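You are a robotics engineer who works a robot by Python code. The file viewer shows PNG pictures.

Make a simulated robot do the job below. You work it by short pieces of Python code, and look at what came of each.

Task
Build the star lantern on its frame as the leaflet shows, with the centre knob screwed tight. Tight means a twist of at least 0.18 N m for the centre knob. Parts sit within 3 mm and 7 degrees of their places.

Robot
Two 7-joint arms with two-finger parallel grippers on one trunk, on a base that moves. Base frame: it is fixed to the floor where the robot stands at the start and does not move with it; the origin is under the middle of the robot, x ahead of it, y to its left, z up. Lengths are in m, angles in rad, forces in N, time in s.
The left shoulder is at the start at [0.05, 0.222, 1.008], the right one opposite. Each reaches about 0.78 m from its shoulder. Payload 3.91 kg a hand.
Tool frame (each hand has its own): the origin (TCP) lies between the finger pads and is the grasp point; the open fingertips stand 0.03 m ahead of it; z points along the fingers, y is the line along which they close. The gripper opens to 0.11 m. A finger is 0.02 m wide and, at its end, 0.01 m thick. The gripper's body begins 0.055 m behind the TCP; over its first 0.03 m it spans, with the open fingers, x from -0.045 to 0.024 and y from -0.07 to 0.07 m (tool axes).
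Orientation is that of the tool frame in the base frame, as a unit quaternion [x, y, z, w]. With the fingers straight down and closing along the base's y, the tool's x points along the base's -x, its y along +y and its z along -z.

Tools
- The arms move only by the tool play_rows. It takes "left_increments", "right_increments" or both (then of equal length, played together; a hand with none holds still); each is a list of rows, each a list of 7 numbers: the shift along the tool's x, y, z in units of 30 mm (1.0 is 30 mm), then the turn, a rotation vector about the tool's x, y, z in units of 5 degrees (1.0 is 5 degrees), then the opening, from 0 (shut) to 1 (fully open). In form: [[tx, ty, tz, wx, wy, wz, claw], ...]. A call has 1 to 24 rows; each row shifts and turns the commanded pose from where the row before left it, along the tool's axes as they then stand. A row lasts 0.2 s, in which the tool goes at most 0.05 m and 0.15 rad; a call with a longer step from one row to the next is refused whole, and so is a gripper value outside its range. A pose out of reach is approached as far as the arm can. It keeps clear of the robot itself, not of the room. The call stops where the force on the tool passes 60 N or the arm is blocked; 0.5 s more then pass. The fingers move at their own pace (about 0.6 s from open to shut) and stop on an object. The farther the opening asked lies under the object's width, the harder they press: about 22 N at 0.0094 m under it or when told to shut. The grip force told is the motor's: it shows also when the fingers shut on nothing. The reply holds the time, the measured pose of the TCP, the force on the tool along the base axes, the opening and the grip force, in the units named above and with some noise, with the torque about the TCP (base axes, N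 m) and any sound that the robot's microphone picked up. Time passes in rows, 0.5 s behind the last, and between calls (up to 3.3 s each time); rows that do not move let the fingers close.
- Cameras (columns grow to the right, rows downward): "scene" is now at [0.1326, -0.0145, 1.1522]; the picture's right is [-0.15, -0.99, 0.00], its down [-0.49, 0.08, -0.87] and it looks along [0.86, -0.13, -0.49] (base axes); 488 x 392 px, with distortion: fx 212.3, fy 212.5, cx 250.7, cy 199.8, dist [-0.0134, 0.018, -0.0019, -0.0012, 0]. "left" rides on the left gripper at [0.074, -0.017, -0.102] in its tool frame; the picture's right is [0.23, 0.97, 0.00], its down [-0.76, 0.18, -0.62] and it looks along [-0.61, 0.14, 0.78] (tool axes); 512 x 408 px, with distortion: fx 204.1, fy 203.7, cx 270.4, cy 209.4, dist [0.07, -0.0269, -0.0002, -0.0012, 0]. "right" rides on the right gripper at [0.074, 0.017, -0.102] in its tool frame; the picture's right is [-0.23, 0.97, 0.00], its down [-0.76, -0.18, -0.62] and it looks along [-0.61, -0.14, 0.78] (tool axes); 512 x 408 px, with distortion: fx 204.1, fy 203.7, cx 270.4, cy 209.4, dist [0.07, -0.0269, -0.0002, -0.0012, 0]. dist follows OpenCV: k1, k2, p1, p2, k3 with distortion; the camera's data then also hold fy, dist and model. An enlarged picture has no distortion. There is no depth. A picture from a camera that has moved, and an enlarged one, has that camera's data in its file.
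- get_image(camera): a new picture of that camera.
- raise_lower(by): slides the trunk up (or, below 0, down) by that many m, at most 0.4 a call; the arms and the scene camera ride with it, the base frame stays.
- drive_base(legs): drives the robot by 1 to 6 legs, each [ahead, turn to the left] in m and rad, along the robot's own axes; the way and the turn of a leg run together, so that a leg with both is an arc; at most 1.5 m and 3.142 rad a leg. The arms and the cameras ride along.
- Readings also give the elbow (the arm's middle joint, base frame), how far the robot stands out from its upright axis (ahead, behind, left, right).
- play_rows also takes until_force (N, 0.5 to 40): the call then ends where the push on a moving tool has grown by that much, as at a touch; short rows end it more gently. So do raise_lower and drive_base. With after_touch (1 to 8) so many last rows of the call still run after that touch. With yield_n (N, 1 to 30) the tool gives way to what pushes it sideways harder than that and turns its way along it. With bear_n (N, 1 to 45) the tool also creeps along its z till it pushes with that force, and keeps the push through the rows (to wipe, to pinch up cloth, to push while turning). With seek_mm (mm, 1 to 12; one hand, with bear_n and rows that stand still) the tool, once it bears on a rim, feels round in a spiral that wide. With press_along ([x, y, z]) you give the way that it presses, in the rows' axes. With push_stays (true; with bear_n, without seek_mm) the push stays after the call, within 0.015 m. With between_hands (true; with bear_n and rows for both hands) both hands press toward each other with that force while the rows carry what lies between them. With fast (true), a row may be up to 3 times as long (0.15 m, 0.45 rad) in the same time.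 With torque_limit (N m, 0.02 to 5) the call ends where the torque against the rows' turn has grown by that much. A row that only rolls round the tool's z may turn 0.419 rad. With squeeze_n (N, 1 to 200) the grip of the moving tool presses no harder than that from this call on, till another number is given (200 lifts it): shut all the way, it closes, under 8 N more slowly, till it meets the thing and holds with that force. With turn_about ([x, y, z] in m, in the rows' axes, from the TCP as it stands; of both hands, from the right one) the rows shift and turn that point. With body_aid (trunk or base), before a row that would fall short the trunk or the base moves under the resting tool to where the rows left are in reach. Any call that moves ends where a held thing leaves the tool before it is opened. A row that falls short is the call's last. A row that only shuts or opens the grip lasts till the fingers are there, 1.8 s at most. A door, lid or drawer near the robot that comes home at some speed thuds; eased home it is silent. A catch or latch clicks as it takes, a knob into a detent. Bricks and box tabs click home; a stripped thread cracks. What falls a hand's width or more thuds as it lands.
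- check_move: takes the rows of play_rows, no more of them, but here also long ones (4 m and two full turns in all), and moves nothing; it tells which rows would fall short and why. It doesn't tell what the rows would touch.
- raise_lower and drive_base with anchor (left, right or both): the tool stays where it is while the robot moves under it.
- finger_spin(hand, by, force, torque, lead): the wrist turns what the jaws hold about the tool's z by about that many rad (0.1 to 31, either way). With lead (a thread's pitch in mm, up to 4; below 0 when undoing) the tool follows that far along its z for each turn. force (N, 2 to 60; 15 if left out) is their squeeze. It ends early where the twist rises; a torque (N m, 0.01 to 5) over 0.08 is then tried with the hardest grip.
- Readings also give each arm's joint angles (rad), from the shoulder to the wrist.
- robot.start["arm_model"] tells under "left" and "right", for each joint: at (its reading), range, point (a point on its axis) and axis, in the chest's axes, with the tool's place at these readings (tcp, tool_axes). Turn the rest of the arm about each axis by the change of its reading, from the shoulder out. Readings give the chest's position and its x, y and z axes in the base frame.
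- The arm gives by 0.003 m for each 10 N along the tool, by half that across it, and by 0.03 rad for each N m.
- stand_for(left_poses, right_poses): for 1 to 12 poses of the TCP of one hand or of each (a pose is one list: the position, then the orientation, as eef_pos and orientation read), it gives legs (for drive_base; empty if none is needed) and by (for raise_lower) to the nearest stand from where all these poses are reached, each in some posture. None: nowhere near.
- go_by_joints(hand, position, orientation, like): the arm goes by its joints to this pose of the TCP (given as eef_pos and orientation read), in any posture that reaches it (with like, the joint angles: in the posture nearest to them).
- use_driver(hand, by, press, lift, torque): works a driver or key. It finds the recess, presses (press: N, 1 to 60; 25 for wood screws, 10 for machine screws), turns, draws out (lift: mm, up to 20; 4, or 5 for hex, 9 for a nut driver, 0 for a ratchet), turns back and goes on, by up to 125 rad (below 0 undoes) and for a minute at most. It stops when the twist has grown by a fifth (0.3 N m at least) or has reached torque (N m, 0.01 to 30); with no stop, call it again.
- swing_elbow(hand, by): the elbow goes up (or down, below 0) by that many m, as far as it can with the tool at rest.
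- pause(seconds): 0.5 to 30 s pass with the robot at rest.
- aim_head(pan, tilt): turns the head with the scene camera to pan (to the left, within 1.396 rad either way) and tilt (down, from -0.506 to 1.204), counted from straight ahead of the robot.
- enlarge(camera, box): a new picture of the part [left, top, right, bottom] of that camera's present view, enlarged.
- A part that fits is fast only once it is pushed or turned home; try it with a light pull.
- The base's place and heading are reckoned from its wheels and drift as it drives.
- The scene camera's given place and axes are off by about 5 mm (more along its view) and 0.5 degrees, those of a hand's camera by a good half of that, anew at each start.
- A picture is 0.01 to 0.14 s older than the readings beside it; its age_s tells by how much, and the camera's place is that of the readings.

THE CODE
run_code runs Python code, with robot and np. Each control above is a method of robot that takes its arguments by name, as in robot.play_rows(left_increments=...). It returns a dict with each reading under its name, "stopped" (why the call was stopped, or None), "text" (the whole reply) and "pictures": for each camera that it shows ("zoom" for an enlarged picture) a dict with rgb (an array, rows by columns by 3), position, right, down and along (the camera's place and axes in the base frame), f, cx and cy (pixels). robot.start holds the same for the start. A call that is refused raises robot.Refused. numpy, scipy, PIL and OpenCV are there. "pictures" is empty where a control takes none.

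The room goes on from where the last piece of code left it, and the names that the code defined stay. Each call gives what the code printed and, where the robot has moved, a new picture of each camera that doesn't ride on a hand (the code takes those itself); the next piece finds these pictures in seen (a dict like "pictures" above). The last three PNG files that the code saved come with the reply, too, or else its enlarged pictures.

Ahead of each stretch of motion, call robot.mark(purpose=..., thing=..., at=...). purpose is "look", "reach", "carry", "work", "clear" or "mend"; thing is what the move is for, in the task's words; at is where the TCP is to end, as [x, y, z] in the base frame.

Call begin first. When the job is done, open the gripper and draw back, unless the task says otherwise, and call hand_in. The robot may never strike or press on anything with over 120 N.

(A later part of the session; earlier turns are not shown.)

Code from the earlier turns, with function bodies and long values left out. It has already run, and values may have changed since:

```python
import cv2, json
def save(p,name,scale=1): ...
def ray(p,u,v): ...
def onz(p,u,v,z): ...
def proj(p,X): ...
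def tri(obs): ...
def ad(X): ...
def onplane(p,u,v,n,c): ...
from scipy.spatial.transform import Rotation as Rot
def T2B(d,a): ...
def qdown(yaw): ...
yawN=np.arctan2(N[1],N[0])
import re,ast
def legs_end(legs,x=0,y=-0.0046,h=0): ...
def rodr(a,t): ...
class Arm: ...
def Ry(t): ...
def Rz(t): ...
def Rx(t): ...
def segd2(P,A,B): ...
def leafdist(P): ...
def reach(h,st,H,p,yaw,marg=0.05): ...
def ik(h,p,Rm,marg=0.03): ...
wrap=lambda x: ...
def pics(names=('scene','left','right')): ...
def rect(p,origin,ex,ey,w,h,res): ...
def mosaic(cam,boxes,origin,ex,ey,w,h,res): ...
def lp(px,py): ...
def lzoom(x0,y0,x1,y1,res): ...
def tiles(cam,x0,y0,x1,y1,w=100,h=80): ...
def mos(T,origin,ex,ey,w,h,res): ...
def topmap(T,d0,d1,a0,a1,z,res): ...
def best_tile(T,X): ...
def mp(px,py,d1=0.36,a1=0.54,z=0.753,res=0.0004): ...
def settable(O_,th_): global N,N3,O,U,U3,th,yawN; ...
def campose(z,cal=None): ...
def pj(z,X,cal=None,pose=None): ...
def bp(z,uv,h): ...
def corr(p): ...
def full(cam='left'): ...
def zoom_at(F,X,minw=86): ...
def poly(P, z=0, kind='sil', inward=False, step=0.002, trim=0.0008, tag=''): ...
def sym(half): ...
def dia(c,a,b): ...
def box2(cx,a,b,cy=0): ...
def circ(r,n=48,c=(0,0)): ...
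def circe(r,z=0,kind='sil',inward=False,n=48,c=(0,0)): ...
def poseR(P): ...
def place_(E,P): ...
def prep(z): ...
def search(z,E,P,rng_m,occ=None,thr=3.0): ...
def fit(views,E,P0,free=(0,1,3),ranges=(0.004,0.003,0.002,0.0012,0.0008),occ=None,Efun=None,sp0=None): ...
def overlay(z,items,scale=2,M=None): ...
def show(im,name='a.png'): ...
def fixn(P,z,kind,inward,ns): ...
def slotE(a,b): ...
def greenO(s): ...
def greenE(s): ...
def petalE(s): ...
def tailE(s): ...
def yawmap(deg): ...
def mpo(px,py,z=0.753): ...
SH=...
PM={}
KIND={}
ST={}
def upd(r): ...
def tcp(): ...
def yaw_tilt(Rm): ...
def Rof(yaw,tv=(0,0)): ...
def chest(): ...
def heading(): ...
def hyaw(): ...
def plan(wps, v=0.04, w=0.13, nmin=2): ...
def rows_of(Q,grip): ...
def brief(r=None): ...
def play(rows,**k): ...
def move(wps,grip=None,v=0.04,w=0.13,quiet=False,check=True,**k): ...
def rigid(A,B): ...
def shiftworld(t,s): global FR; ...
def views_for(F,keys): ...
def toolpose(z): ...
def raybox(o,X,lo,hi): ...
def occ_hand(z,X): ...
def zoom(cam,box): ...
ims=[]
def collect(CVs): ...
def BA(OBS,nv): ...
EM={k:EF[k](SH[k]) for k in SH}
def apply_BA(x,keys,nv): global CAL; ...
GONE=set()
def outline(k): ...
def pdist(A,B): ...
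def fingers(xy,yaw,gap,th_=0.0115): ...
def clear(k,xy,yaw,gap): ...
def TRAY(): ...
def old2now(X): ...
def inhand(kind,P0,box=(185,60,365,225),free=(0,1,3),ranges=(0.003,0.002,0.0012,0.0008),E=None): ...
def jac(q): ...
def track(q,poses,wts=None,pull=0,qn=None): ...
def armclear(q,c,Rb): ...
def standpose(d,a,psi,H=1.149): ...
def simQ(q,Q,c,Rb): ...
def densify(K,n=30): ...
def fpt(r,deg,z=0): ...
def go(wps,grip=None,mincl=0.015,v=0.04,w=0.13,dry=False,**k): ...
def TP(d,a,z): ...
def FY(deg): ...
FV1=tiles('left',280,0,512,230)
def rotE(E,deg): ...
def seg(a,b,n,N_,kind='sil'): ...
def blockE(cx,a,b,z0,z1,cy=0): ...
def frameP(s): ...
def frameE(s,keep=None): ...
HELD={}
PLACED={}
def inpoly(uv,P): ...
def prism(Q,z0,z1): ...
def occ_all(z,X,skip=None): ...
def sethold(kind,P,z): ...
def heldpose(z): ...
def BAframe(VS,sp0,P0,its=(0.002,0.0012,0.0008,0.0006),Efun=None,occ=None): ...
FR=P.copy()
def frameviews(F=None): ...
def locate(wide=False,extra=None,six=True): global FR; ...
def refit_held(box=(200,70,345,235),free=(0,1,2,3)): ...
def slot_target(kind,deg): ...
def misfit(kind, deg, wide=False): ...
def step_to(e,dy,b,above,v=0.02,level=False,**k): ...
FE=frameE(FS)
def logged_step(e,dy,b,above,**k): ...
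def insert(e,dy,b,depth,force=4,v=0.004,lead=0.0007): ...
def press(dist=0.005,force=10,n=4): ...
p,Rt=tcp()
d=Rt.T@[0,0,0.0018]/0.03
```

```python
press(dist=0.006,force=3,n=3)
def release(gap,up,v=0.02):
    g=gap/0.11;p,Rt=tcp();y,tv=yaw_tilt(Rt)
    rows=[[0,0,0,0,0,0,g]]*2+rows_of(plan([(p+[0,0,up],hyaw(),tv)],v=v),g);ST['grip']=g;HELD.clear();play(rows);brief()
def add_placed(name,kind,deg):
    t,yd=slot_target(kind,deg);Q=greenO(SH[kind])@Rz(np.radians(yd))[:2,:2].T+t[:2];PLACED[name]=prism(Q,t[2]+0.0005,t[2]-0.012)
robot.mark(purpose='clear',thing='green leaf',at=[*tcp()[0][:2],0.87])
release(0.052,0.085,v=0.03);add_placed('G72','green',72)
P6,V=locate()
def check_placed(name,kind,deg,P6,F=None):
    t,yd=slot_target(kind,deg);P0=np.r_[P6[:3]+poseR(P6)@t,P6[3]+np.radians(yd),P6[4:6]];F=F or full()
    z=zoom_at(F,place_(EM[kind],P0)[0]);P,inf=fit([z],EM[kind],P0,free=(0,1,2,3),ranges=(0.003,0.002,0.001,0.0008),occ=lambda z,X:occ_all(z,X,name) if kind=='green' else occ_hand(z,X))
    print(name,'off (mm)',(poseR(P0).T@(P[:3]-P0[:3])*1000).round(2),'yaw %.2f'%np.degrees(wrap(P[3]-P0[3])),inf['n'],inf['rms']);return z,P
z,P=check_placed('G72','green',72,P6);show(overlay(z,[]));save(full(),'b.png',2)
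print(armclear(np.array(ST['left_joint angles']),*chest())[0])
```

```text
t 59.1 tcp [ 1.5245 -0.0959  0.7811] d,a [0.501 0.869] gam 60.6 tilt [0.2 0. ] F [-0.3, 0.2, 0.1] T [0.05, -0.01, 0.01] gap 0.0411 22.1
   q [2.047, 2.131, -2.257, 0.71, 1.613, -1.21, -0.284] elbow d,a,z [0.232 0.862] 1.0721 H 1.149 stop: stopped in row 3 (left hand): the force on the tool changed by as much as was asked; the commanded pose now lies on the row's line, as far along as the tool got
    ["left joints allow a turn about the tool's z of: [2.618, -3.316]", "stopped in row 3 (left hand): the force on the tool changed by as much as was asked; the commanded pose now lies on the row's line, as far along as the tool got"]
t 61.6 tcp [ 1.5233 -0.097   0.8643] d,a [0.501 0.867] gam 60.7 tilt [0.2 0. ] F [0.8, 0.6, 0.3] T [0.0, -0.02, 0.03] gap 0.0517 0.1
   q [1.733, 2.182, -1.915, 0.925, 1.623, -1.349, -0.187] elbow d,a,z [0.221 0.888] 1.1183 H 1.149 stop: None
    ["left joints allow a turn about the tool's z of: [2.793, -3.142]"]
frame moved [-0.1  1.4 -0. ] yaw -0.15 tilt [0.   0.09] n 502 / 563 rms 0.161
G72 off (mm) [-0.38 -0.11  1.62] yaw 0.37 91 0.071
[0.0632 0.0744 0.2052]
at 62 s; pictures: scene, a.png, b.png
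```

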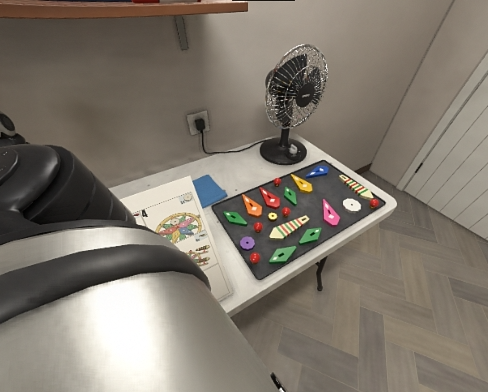

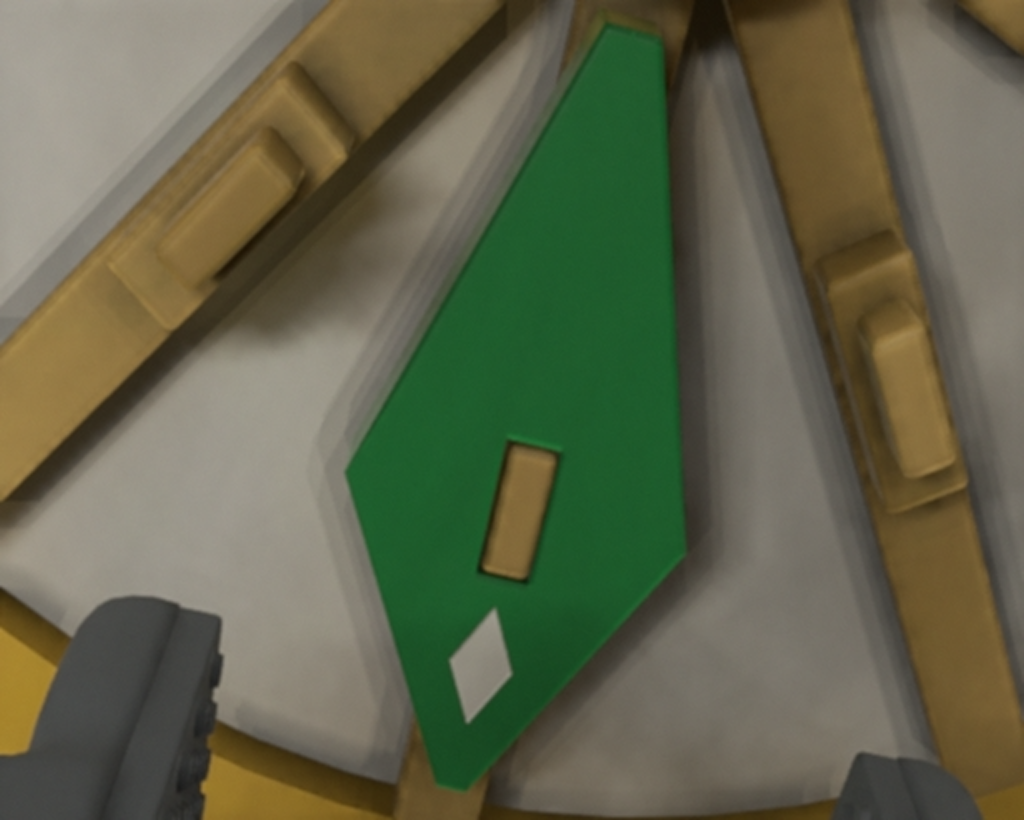

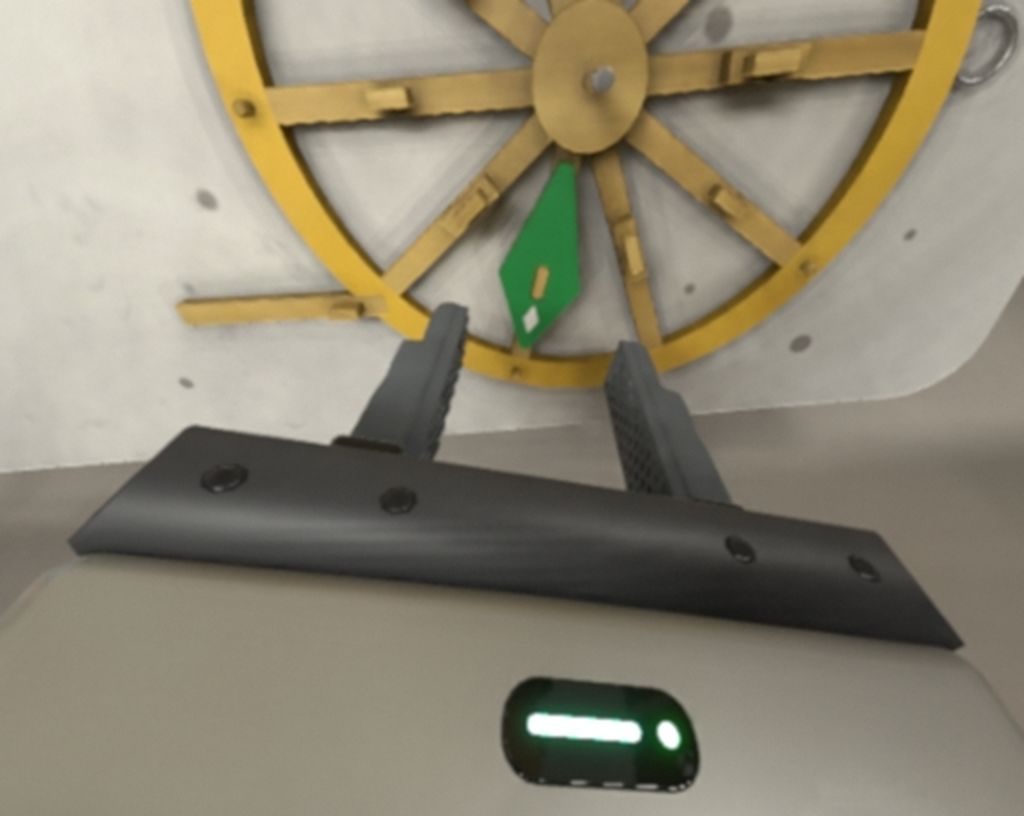

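```python
t,yd=slot_target('green',72);P0=np.r_[P6[:3]+poseR(P6)@(t+[0,0,0.0002]),P6[3]+np.radians(yd),P6[4:6]]
z,P=check_placed('G72','green',72,P6)
def gsc(s): E=EM['green'].copy();E[:,:2]*=s[0]/100;return E
P,inf=fit([z],None,P0,Efun=gsc,sp0=np.array([100.]),ranges=(0.002,0.001,0.0008),occ=occ_hand);print(inf['sp'],inf['rms'],poseR(P0).T@(P[:3]-P0[:3])*1000)
SH['green']=SH['green']*1.0068;EM['green']=greenE(SH['green'])
# post top and pin tops
Pa,_=fit(FV1,FE,np.r_[1.5049,-0.0202,0.7509,-2.5835],free=(0,1,2,3),ranges=(0.002,0.001),occ=lambda z,X:occ_hand(z,X))
for nm,r0,c,z0 in (('post',0.003,(0,0),0.066),('pin0',0.0028,(0.138,0),0.008),('pin144',0.0028,tuple(0.138*np.array([np.cos(2.5133),np.sin(2.5133)])),0.008)):
    zz=best_tile(FV1,Pa[:3]+Rz(Pa[3])@[*c,z0])[0];im=overlay(zz,[(circe(r0,h,n=16,c=c),Pa) for h in ((0.013,0.05,0.06,0.07) if nm=='post' else (0,0.008))],1.0)
    if nm=='post': ims=[]
    ims.append(im)
show(cv2.resize(np.hstack(ims),None,fx=1.2,fy=1.2))
for k,gam in (('g4',0),('g1',0),('g2',180),('g3',0)):
    print(k,ad(PM[k])[::-1],np.degrees(wrap(PM[k][3]-FR[3])).round(1),[clear(k,PM[k][:2],PM[k][3],g_) for g_ in (0.052,0.056)])
```

```text
G72 off (mm) [-0.38 -0.11  1.63] yaw 0.37 91 0.074
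[100.6916] 0.074 [0.1232 0.0201 0.0001]
g4 [0.227 0.225] 77.2 [{'g4': 5.0, 'red': 6.2, 'yellow': 8.3}, {'g4': 7.0, 'red': 4.4, 'yellow': 6.3}]
g1 [0.237 0.447] 118.5 [{'g1': 5.0, 'lip': -5.7}, {'g1': 7.0, 'lip': -7.5}]
g2 [0.05  0.398] -178.6 [{'g2': 5.0, 'lip': -15.9}, {'g2': 7.0, 'lip': -17.9}]
g3 [0.057 0.276] 5.9 [{'g3': 5.0, 't1': 4.9, 'lip': -10.1}, {'g3': 7.0, 't1': 2.9, 'lip': -12.1}]
at 62 s; pictures: a.png
```

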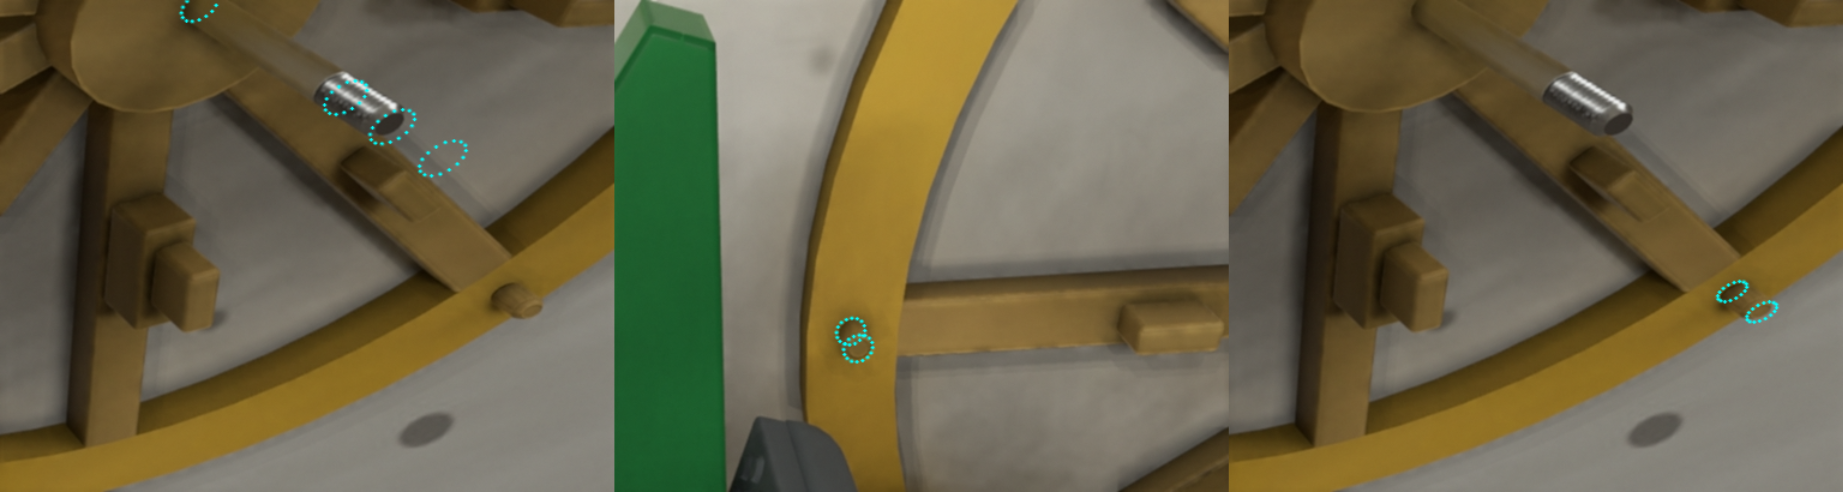

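```python
lib8=r'''
ZT=0.7565
def near(y,ref): return ref+wrap(y-ref)
def gpoint(k,gx=0.0,gy=0.0): P=PM[k];return P[:2]+Rz(P[3])[:2,:2]@[gx,gy]
def to_tray(k,gam,gap,gx=0.0,zh=0.803,via=True,zc=0.87):
    y=near(PM[k][3] if abs(wrap(PM[k][3]-FY(gam)))<1.57 else PM[k][3]+np.pi,FY(gam));xy=gpoint(k,gx);y0=hyaw();p=tcp()[0]
    w=[]
    if via: w.append((TP(0.385,0.56,zc),y0+(y-y0)*0.5))
    w+=[(np.r_[xy+0.12*((w[-1][0] if w else p)[:2]-xy),0.85],y),(np.r_[xy,zh+0.018],y),(np.r_[xy,zh],y)]
    robot.mark(purpose='reach',thing=THING[k],at=[*xy,0.777]);go(w,grip=gap/0.11)
def see_part(k,wide=True):
    kind=KIND[k];F=full();X=place_(EM[kind],PM[k])[0];zs=[zoom_at(F,X)]
    P,inf=fit(zs,EM[kind],PM[k],ranges=((0.007,0.005) if wide else ())+(0.003,0.002,0.001),occ=occ_hand)
    P,inf=fit(zs,EM[kind],P,free=(0,1,2,3),ranges=(0.0015,0.001,0.0008),occ=occ_hand)
    print(k,'vs map',((P-PM[k])*1000).round(1),'n',inf['n'],'/',inf.get('tot'),'rms',inf['rms']);ok=inf['n']>0.7*inf.get('tot',1e9) and inf['n']>50 and inf['rms']<0.22
    show(overlay(zs[0],[(EM[kind],P)],1.5),'a.png');return zs[0],P,ok
def descend(z,P,gx,top=0.0205,force=4,dyaw=None):
    # bring the TCP over the grasp point, the part's top 'top' ahead of it
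    pt,Rt=toolpose(z);yt=yaw_tilt(Rt)[0];g=P[:3]+Rz(P[3])@[gx,0,0]+[0,0,top];d=g-pt
    dy=(wrap(2*(P[3]-yt))/2) if dyaw is None else dyaw
    p,Rr=tcp();tv=yaw_tilt(Rr)[1];print('descend',(d*1000).round(1),'yaw %.1f'%np.degrees(dy))
    if np.linalg.norm(d[:2])>0.008: raise Exception('too far off')
    y=hyaw()+dy;K=[np.r_[p,hyaw(),tv]]+[np.r_[p+np.r_[d[:2]*min(1,t*2.5),d[2]*t],hyaw()+dy*min(1,t*2.5),tv*(1-min(1,t*2.5))] for t in np.linspace(0,1,6)[1:]]
    r=play(rows_of(np.array(K),ST['grip']),until_force=force);ST['yawc']=y;brief();return r
def shut(**k):
    play([[0,0,0,0,0,0,0.0]],**k);ST['grip']=0.0;print('gap',ST['left_finger_gap'],'grip',ST['left_gripper_force'],'F',ST['left_ft_force'])
def take(k,P):
    kind=KIND[k];zs=zoom_at(full(),place_(EM[kind],P)[0]);P,inf=fit([zs],EM[kind],P,ranges=(0.005,0.003,0.002),occ=occ_hand);P,inf=fit([zs],EM[kind],P,free=(0,1,2,3),ranges=(0.0015,0.001,0.0008),occ=occ_hand)
    sethold(kind,P,zs);GONE.add(k);print('in hand',(HELD['t']*1000).round(2),'yaw %.1f'%np.degrees(wrap(P[3]-yaw_tilt(toolpose(zs)[1])[0])),inf['n'],inf['rms']);show(overlay(zs,[(EM[kind],P)],1.5),'b.png')
def tcp_for(kind,deg,above,gam):
    t,yd=slot_target(kind,deg);Rp=Rz(FR[3]+np.radians(yd));top=FR[:3]+Rz(FR[3])@t+[0,0,0.012+above]
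    Rt=Rp@HELD['R'].T;y,tv=yaw_tilt(Rt);return top-Rt@HELD['t'],near(y,FY(gam)),tv
def to_frame(name,kind,deg,gam,above=0.012,zc=0.868,lift=0.045,via=None):
    p1,y,tv=tcp_for(kind,deg,above,gam);p=tcp()[0];y0=hyaw();v=TP(0.385,0.56,zc) if via is None else via
    w=[(p+[0,0,lift],y0),(v,y0+(y-y0)*0.5),(np.r_[p1[:2]+0.1*(v-p1)[:2],zc-0.004],y,tv),(np.r_[p1[:2],p1[2]+0.02],y,tv),(p1,y,tv)]
    robot.mark(purpose='carry',thing=name,at=list(p1-[0,0,above+0.012]));go(w)
THING=dict(g1='green leaf',g2='green leaf',g3='green leaf',g4='green leaf',orange='orange petal',red='red petal',yellow='yellow petal',blue='blue petal',pink='pink petal',t1='striped tail',t2='striped tail',white='white disc',purple='purple disc',knob='centre knob',b1='red bulb',b2='red bulb',b3='red bulb',b4='red bulb',b5='red bulb')
'''
open('/tmp/lib8.py','w').write(lib8);exec(lib8)
to_tray('g4',77,0.052)
z,P,ok=see_part('g4');print(ok)
```

```text
sim rows 20 cl [0.063 0.075 0.083] err 0.0000 q [ 1.42  0.68 -1.92  0.88  1.77 -1.15  1.31] marg 0.36 step 0.06 elz 1.106 | every row is in reach
t 66.1 tcp [ 0.8382 -0.2275  0.8027] d,a [0.224 0.227] gam 64.5 tilt [ 0.  -0.2] F [-0.6, 0.1, 0.5] T [0.0, -0.04, 0.0] gap 0.0517 0.0
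   q [1.419, 0.7, -1.897, 0.922, 1.742, -1.164, 1.332] elbow d,a,z [0.211 0.492] 1.1079 H 1.1483 stop: None
    ["left joints allow a turn about the tool's z of: [4.189, -1.745]"]
   clear now [0.062 0.082 0.258]
g4 vs map [-0.5 -1.1 -0.1  0.3] n 101 / 101 rms 0.077
True
at 66 s; pictures: scene, a.png
```

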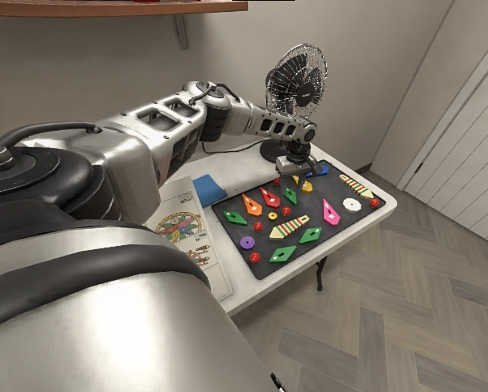

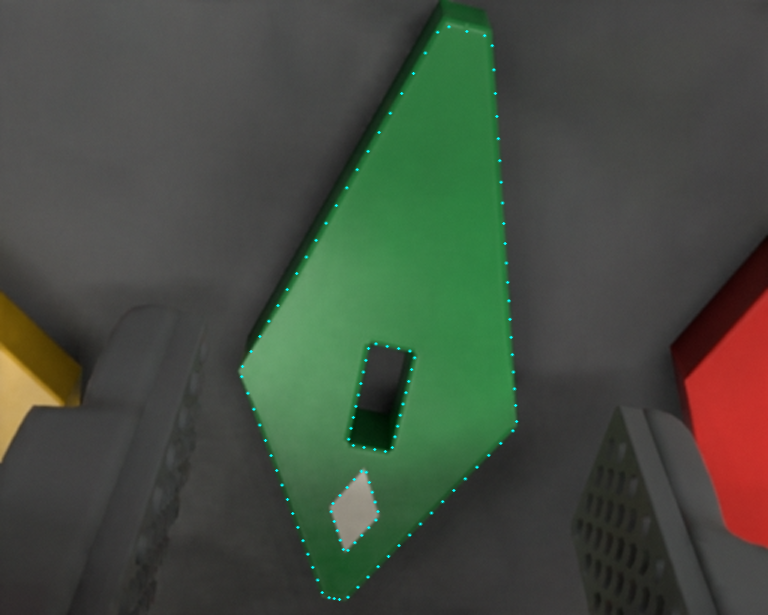

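```python
r=descend(z,P,0.0)
if not r['stopped']:
    shut();take('g4',P)
    if abs(ST['left_finger_gap']-0.0411)<0.002:
        to_frame('green leaf','green',144,144,above=0.008)
        e,dy,b=misfit('green',144,wide=True)
        show(overlay(zoom('left',[60,0,480,235]),[(FE,ST['last'][2])],2.2),'a.png')
```

```text
descend [ -0.7  -4.2 -26.7] yaw 0.5
t 67.7 tcp [ 0.8383 -0.2312  0.7748] d,a [0.227 0.225] gam 65.0 tilt [ 0.1 -0.2] F [0.2, 0.5, -0.4] T [-0.01, 0.03, 0.01] gap 0.0517 0.0
   q [1.342, 0.644, -1.874, 0.801, 1.752, -1.129, 1.279] elbow d,a,z [0.202 0.487] 1.085 H 1.1482 stop: None
    ["left joints allow a turn about the tool's z of: [4.189, -1.745]"]
gap 0.0409 grip 21.7 F [-1.0, -0.9, 0.1]
in hand [ 0.24 -0.44 18.08] yaw -0.2 92 0.1
sim rows 23 cl [0.024 0.034 0.105] err 0.0000 q [ 1.93  2.24 -2.09  0.63  1.62 -1.26  0.74] marg 0.22 step 0.07 elz 1.078 | every row is in reach
t 73.2 tcp [ 1.5807 -0.0221  0.7978] d,a [0.471 0.957] gam 132.2 tilt [-0.1  0. ] F [-0.6, 0.3, 0.1] T [0.0, 0.01, 0.0] gap 0.0409 22.0
   q [1.939, 2.276, -2.066, 0.681, 1.585, -1.253, 0.77] elbow d,a,z [0.2   0.898] 1.0793 H 1.1512 stop: None
    ["left joints allow a turn about the tool's z of: [3.665, -2.269]"]
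   clear now [0.021 0.031 0.189]
held [ 0.34 -0.52 18.22] chg [ 0.1  -0.08  0.14] n 94 rms 0.118
frame moved [ 0.2 -3.8  0.2] yaw -0.03 tilt [-0.1  -0.07] n 398 / 497 rms 0.13
to go (slot axes, mm) [ 2.56 -6.65 -5.54] yaw -0.33 part tilt [-0.36 -0.02]
at 73 s; pictures: scene, b.png, a.png
```

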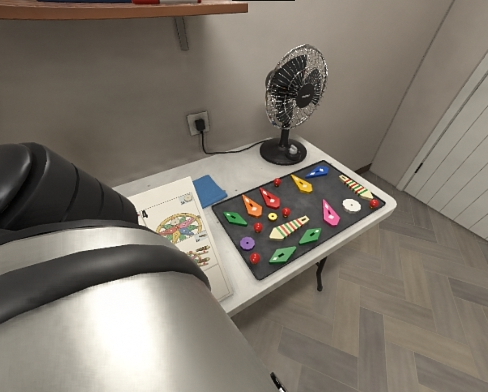

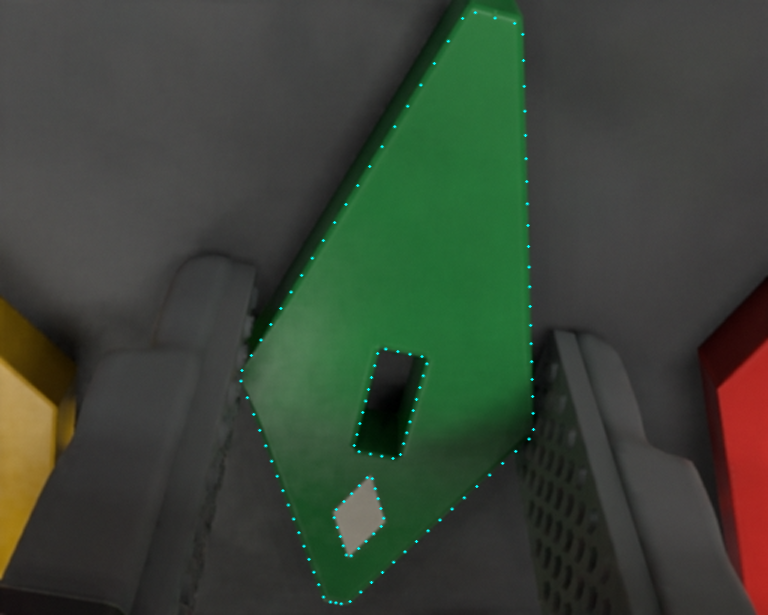

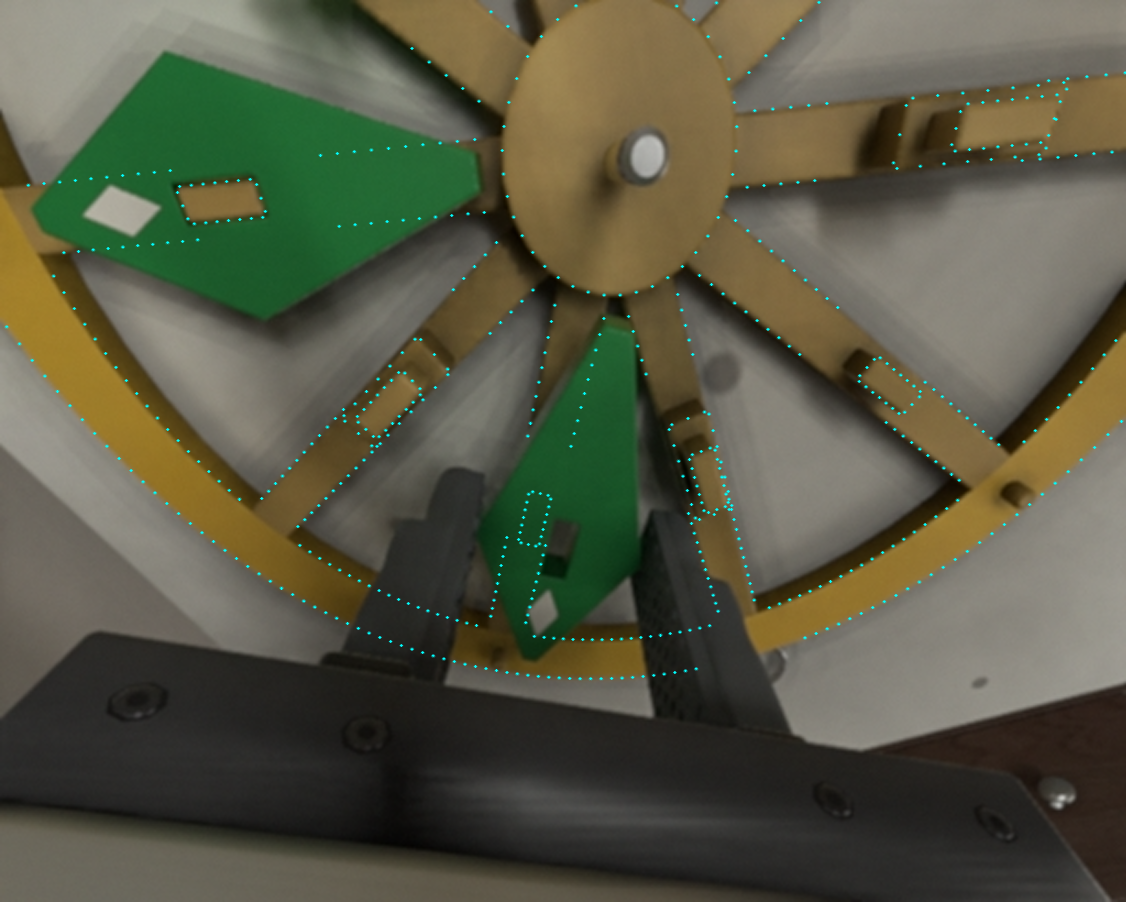

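```python
step_to(e,dy,b,0.005,v=0.005)
r=upd(robot.swing_elbow(hand='left',by=0.035));brief();print(armclear(np.array(ST['left_joint angles']),*chest())[0])
e,dy,b=misfit('green',144)
show(overlay(zoom('left',[200,100,360,228]),[]))
```

```text
t 74.2 tcp [ 1.5827 -0.0299  0.7967] d,a [0.479 0.954] gam 131.7 tilt [-0.3  0. ] F [0.8, -0.3, -0.4] T [0.0, 0.0, -0.01] gap 0.0409 21.7
   q [1.986, 2.231, -2.089, 0.592, 1.583, -1.26, 0.724] elbow d,a,z [0.212 0.886] 1.0737 H 1.1512 stop: None
    ["left joints allow a turn about the tool's z of: [3.665, -2.269]"]
t 75.4 tcp [ 1.5833 -0.0309  0.7974] d,a [0.48  0.954] gam 131.7 tilt [-0.1  0.5] F [-0.1, -0.2, 0.0] T [-0.01, -0.01, -0.01] gap 0.0409 21.6
   q [1.759, 2.121, -2.454, 0.581, 2.162, -1.115, 0.663] elbow d,a,z [0.228 0.877] 1.1046 H 1.1465 stop: None
[0.0523 0.0648 0.1986]
held [ 0.35 -0.51 18.27] chg [0.01 0.01 0.05] n 96 rms 0.102
frame moved [-0.4  1.4 -0.3] yaw -0.02 tilt [ 0.04 -0.11] n 358 / 389 rms 0.106
to go (slot axes, mm) [-1.19  1.26 -3.57] yaw 0.20 part tilt [-0.12  0.34]
at 75 s; pictures: scene, a.png
```

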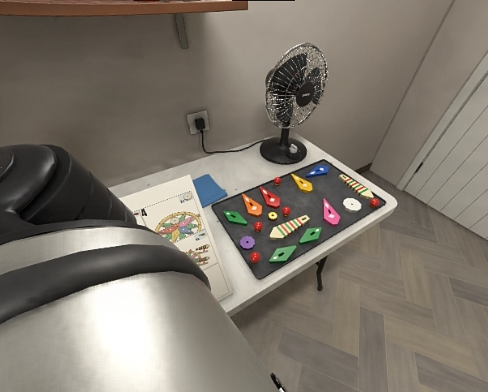

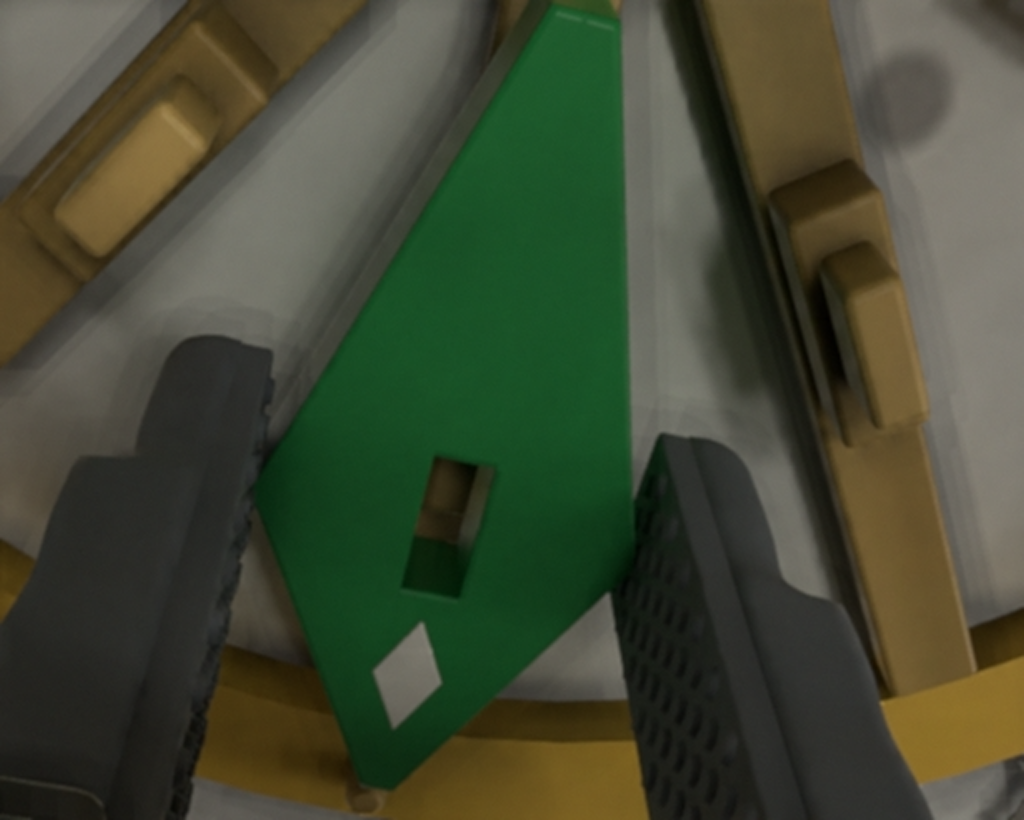

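```python
lib9=r'''
def seat(name,kind,deg,e,dy,b,tol=0.0009,gap=0.052,up=0.03,depth=0.015,rel=True):
    for i in range(4):
        if np.linalg.norm(e[:2])<tol and -e[2]<0.0055 and abs(dy)<0.02: break
        step_to(e,dy,b,0.0025 if np.linalg.norm(e[:2])<0.005 else 0.004,v=0.008,quiet=True);e,dy,b=misfit(kind,deg)
    else:
        print('NOT aligned');return False
    insert(e,dy,b,depth);e,dy,b=misfit(kind,deg);show(overlay(zoom('left',[200,100,360,228]),[],1.5),'a.png')
    if e[2]<0.0108: print('NOT seated');return False
    if rel:
        robot.mark(purpose='clear',thing=name,at=list(tcp()[0]+[0,0,up]));release(gap,up,v=0.025);add_placed(kind+str(deg),kind,deg)
        P6,V=locate();z,P=check_placed(kind+str(deg),kind,deg,P6);show(overlay(zoom('left',[60,0,480,235]),[],2),'b.png')
    return True
'''
open('/tmp/lib9.py','w').write(lib9);exec(lib9)
ok=seat('green leaf','green',144,e,dy,b,up=0.07)
```

```text
held [ 0.42 -0.52 18.22] chg [ 0.07 -0.01 -0.05] n 96 rms 0.1
frame moved [-0.9 -0.5  1. ] yaw 0.12 tilt [-0.08 -0.03] n 371 / 402 rms 0.105
to go (slot axes, mm) [-0.78 -0.12 -3.38] yaw 0.14 part tilt [-0.24  0.41]
t 78.2 tcp [ 1.5827 -0.0295  0.7823] d,a [0.478 0.954] gam 132.2 tilt [-0.2  0.5] F [0.1, 0.4, 0.8] T [0.01, -0.03, 0.01] gap 0.0409 21.9
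   q [1.915, 2.166, -2.347, 0.545, 1.906, -1.162, 0.691] elbow d,a,z [0.224 0.879] 1.0795 H 1.1462 stop: stopped in row 5 (left hand): the force on the tool changed by as much as was asked; the commanded pose now lies on the row's line, as far along as the tool got
    ["left joints allow a turn about the tool's z of: [3.665, -2.269]", "stopped in row 5 (left hand): the force on the tool changed by as much as was asked; the commanded pose now lies on the row's line, as far along as the tool got"]
held [ 0.81 -0.64 17.63] chg [ 0.39 -0.12 -0.59] n 82 rms 0.107
frame moved [ 0.1 -0.5 -0.2] yaw -0.14 tilt [-0.06 -0.05] n 312 / 346 rms 0.091
to go (slot axes, mm) [ 0.36 -0.21 10.91] yaw -0.54 part tilt [-0.24  0.39]
t 80.0 tcp [ 1.5821 -0.0306  0.8546] d,a [0.479 0.953] gam 132.3 tilt [-0.1  0.5] F [0.8, 0.5, -0.2] T [0.04, 0.0, 0.0] gap 0.0517 0.1
   q [1.621, 2.236, -2.046, 0.768, 1.878, -1.251, 0.799] elbow d,a,z [0.209 0.903] 1.1278 H 1.1478 stop: None
    ["left joints allow a turn about the tool's z of: [3.665, -2.269]"]
frame moved [ 1.1 -0.3  0.2] yaw 0.03 tilt [-0.06 -0.13] n 418 / 485 rms 0.135
green144 off (mm) [0.27 0.46 0.48] yaw 0.36 93 0.085
at 80 s; pictures: scene, a.png, b.png
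```

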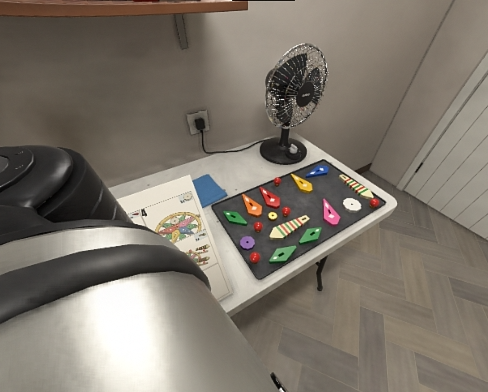

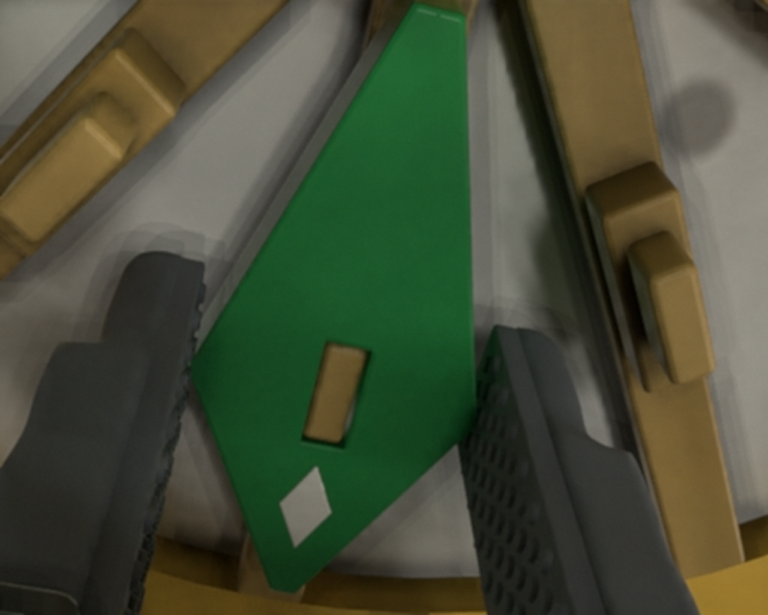

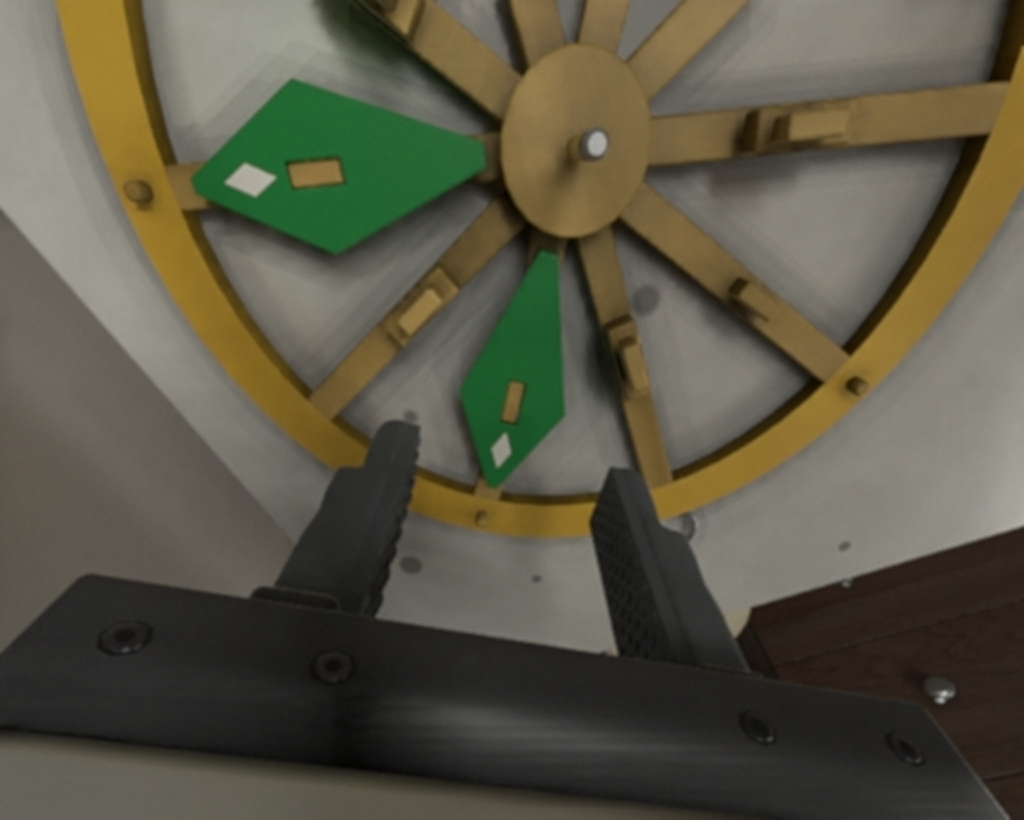

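```python
to_tray('g1',118,0.052)
z,P,ok=see_part('g1');print(ok)
save(full(),'b.png',2)
```

```text
sim rows 17 cl [0.073 0.04  0.043] err 0.0000 q [ 1.26  1.45 -1.78  1.87  1.37 -1.1   2.33] marg 0.33 step 0.04 elz 1.127 | every row is in reach
t 84.4 tcp [ 1.031  -0.1123  0.7975] d,a [0.237 0.451] gam 106.1 tilt [0. 0.] F [0.3, 0.1, -0.3] T [0.03, 0.0, -0.03] gap 0.0517 0.1
   q [1.162, 1.459, -1.684, 1.88, 1.353, -1.096, 2.328] elbow d,a,z [0.294 0.701] 1.125 H 1.1478 stop: None
    ["left joints allow a turn about the tool's z of: [5.236, -0.524]"]
   clear now [0.075 0.036 0.049]
g1 vs map [-4.6 -3.1  1.  -6.9] n 96 / 96 rms 0.116
True
at 84 s; pictures: scene, a.png, b.png
```

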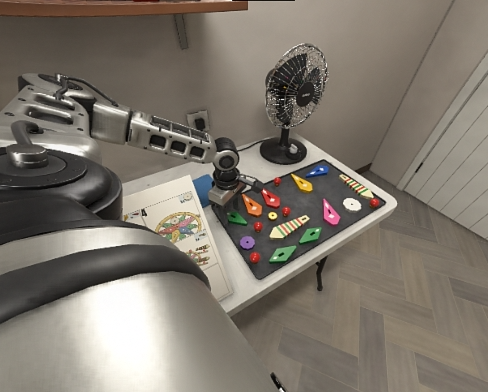

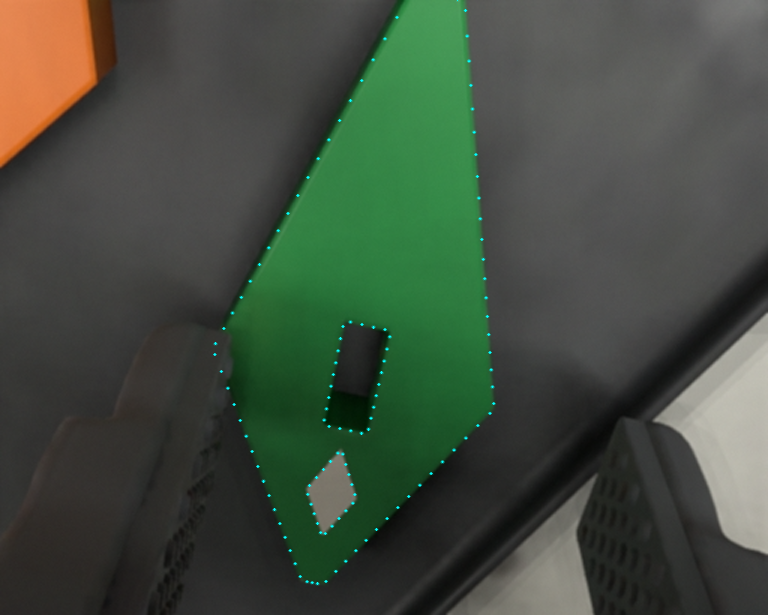

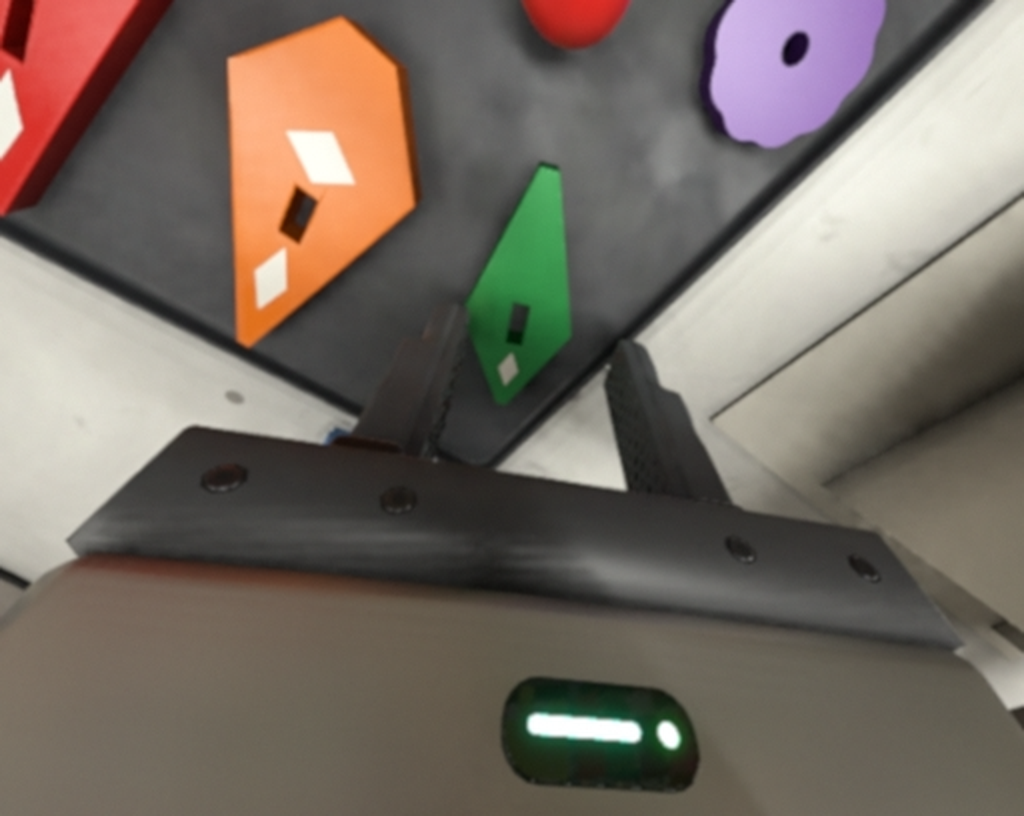

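```python
lib10=r'''
def tcp(): return np.array(ST['left_eef_pos']),ST['Rc']
def Rmeas(): return Rot.from_quat(ST['left_orientation']).as_matrix()
def play(rows,**k):
    r=upd(robot.play_rows(left_increments=rows,**k));n=len(rows)
    if r['stopped']:
        m=re.search(r'row (\d+)',r['stopped']);n=int(m.group(1)) if m else n
    Rc=ST['Rc']
    for row in rows[:n]: Rc=Rc@Rot.from_rotvec(np.radians(5)*np.array(row[3:6])).as_matrix()
    dv=Rot.from_matrix(Rmeas()@Rc.T).as_rotvec();ST['dv']=np.degrees(dv).round(2)
    reset=np.linalg.norm(dv)>0.025 or (r['stopped'] and 'measured one' in r['stopped'])
    ST['Rc']=Rot.from_rotvec(dv*(1 if reset else 0.2)).as_matrix()@Rc
    return r
def drive(legs):
    h0=heading();y0=hyaw();r=upd(robot.drive_base(legs=[[float(a),float(b)] for a,b in legs]));dh=wrap(heading()-h0)
    ST['Rc']=Rz(dh)@ST['Rc'];ST['yawc']=y0-h0+heading();dv=Rot.from_matrix(Rmeas()@ST['Rc'].T).as_rotvec();ST['Rc']=Rot.from_rotvec(dv*0.3).as_matrix()@ST['Rc']
    print('stand d,a',ad(chest()[0])[::-1],'psi %.1f'%np.degrees(wrap(heading()-yawN)),r['stopped']);return r
def brief(r=None):
    p=tcp()[0];y,tv=yaw_tilt(Rmeas());e=np.array(ST['left_elbow'])
    print('t',ST['clock'],'tcp d,a',ad(p)[::-1],'z',p[2],'gam %.1f'%np.degrees(hyaw()-FY(0)),'tilt',np.degrees(tv).round(1),'dv',ST.get('dv'),'F',ST['left_ft_force'],'T',ST['left_torque'],'gap',ST['left_finger_gap'],ST['left_gripper_force'])
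    print('   q',ST['left_joint angles'],'elbow z',e[2],'H',ST['chest position'][2],'clear',armclear(np.array(ST['left_joint angles']),*chest())[0].round(3),'stop:',(ST['stopped'] or '')[:75])
    ex=[l for l in ST['text'].split('\n') if not l.startswith(('clock','left_','right_','trunk','robot x','stands','chest','head','stops so','left joints allow','stopped in row'))]
    if ex: print('   ',ex)
def descend(z,P,gx,top=0.022,force=4,dyaw=None,far=0.011):
    pt,Rt=toolpose(z);yt=yaw_tilt(Rt)[0];g=P[:3]+Rz(P[3])@[gx,0,0]+[0,0,top];d=g-pt
    dy=(wrap(2*(P[3]-yt))/2) if dyaw is None else dyaw
    p,Rr=tcp();tv=yaw_tilt(Rr)[1];print('descend',(d*1000).round(1),'yaw %.1f'%np.degrees(dy))
    if np.linalg.norm(d[:2])>far: raise Exception('too far off')
    big=np.linalg.norm(d[:2])>0.004
    ts=[(0.6,0.05),(1,0.15),(1,0.4),(1,0.7),(1,1)] if big else [(0.6,0.2),(1,0.4),(1,0.6),(1,0.8),(1,1)]
    y=hyaw()+dy;K=[np.r_[p,hyaw(),tv]]+[np.r_[p+np.r_[d[:2]*s,d[2]*t],hyaw()+dy*s,tv] for s,t in ts]
    r=play(rows_of(np.array(K),ST['grip']),until_force=force);ST['yawc']=y;brief();return r
def go(wps,grip=None,mincl=0.015,v=0.04,w=0.13,dry=False,**k):
    Q=plan(wps,v,w);c,Rb=chest();Qd=np.stack([np.interp(np.linspace(0,len(Q)-1,3*len(Q)),np.arange(len(Q)),Q[:,j]) for j in range(6)],1)
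    s=simQ(np.array(ST['left_joint angles']),Qd,c,Rb);ST['sim']=s
    t=robot.check_move(left_increments=rows_of(Q,0.5)[:24])['text']
    print('sim rows',len(Q)-1,'cl',s['cl'].round(3),'err %.4f'%s['err'],'q',s['q'].round(2),'marg %.2f'%s['marg'].min(),'step %.2f'%s['step'],'elz %.3f'%s['el'][2],'|',t)
    if dry: return
    if s['cl'].min()<mincl or 'every row is in reach' not in t or s['err']>0.004: raise Exception('not played')
    if callable(grip): grip=grip(np.linspace(0,1,len(Q))[1:])
    r=move(wps,grip=grip,v=v,w=w,check=False,**k);print('   end error',((tcp()[0]-Q[-1][:3])*1000).round(1))
    if r['stopped']: raise Exception('stopped')
    return r
'''
open('/tmp/lib10.py','w').write(lib10);exec(lib10)
ST['Rc']=Rot.from_matrix([Rmeas(),toolpose(z)[1]]).mean().as_matrix()
r=descend(z,P,0.0,top=0.0245)
z,P,ok=see_part('g1')
pt,Rt=toolpose(z);print(Rt.T@(P[:3]-pt)*1000)
```

```text
descend [ -7.5  -6.7 -16.3] yaw -0.1
t 85.8 tcp d,a [0.237 0.438] z 0.7824 gam 118.3 tilt [0. 0.] dv [-0.03  0.04  0.29] F [0.3, 0.3, -0.3] T [0.03, -0.01, 0.0] gap 0.0517 0.0
   q [1.201, 1.391, -1.763, 1.81, 1.353, -1.052, 2.335] elbow z 1.1193 H 1.1485 clear [0.071 0.039 0.057] stop: 
g1 vs map [-3.2 -4.7  0.7 -4.7] n 101 / 101 rms 0.103
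[-3.0542  1.756  24.619 ]
at 86 s; pictures: scene, a.png
```

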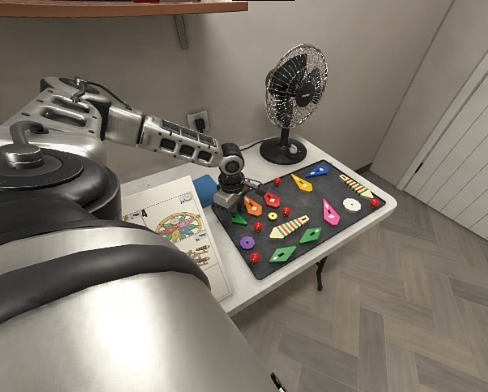

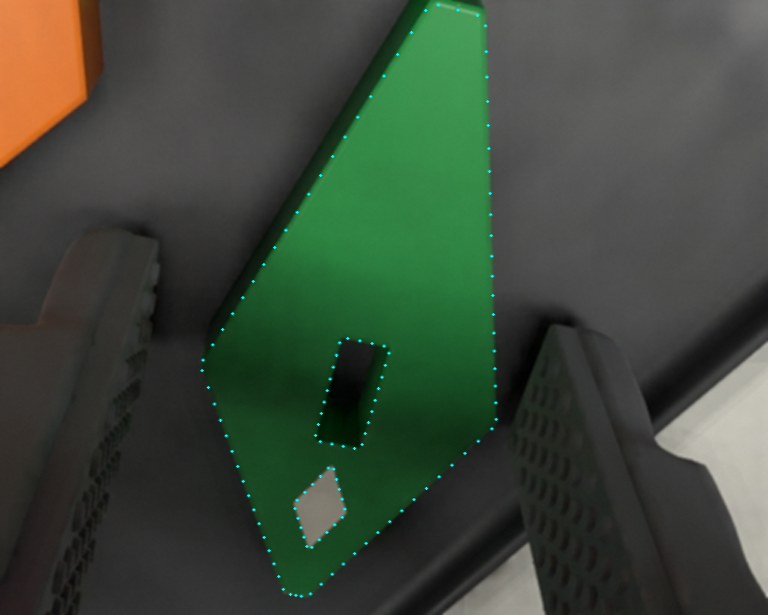

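```python
r=play([[-0.0025/0.03,0.0012/0.03,0.0012/0.03,0,0,0,ST['grip']]],until_force=4);brief()
shut();take('g1',P)
if abs(ST['left_finger_gap']-0.0411)<0.002:
    to_frame('green leaf','green',216,216,above=0.015,via=TP(0.40,0.60,0.872))
    e,dy,b=misfit('green',216,wide=True)
    show(overlay(zoom('left',[60,0,480,235]),[(FE,ST['last'][2])],2.2),'a.png')
```

```text
t 86.4 tcp d,a [0.238 0.44 ] z 0.781 gam 118.4 tilt [0. 0.] dv [-0.03  0.03  0.24] F [-1.0, -0.4, 0.5] T [0.01, -0.02, -0.02] gap 0.0517 0.1
   q [1.197, 1.395, -1.763, 1.805, 1.354, -1.047, 2.328] elbow z 1.1201 H 1.1485 clear [0.071 0.04  0.057] stop: 
gap 0.0407 grip 22.1 F [-0.6, -0.1, 1.3]
in hand [-0.67 -0.49 22.72] yaw -0.5 97 0.094
sim rows 20 cl [0.071 0.039 0.048] err 0.0000 q [ 1.53  2.53 -2.12  1.28  1.79 -1.03  2.25] marg 0.01 step 0.04 elz 1.147 | every row is in reach
t 91.8 tcp d,a [0.389 0.957] z 0.8136 gam 216.5 tilt [ 0.1 -0.3] dv [ 0.05 -0.41 -0.03] F [0.0, 0.5, -0.1] T [-0.01, 0.0, -0.04] gap 0.0407 22.1
   q [1.393, 2.459, -2.213, 1.295, 1.979, -0.906, 2.211] elbow z 1.175 H 1.1476 clear [0.12  0.074 0.099] stop: 
   end error [ 0.1 -0.7  0.9]
held [-0.79 -0.5  22.99] chg [-0.11 -0.01  0.27] n 95 rms 0.084
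frame moved [ 1.6 -0.8 -0.8] yaw -0.01 tilt [ 0.2  -0.08] n 386 / 449 rms 0.116
to go (slot axes, mm) [ -1.62  -0.82 -15.46] yaw 0.05 part tilt [ 0.16 -0.37]
at 92 s; pictures: scene, b.png, a.png
```

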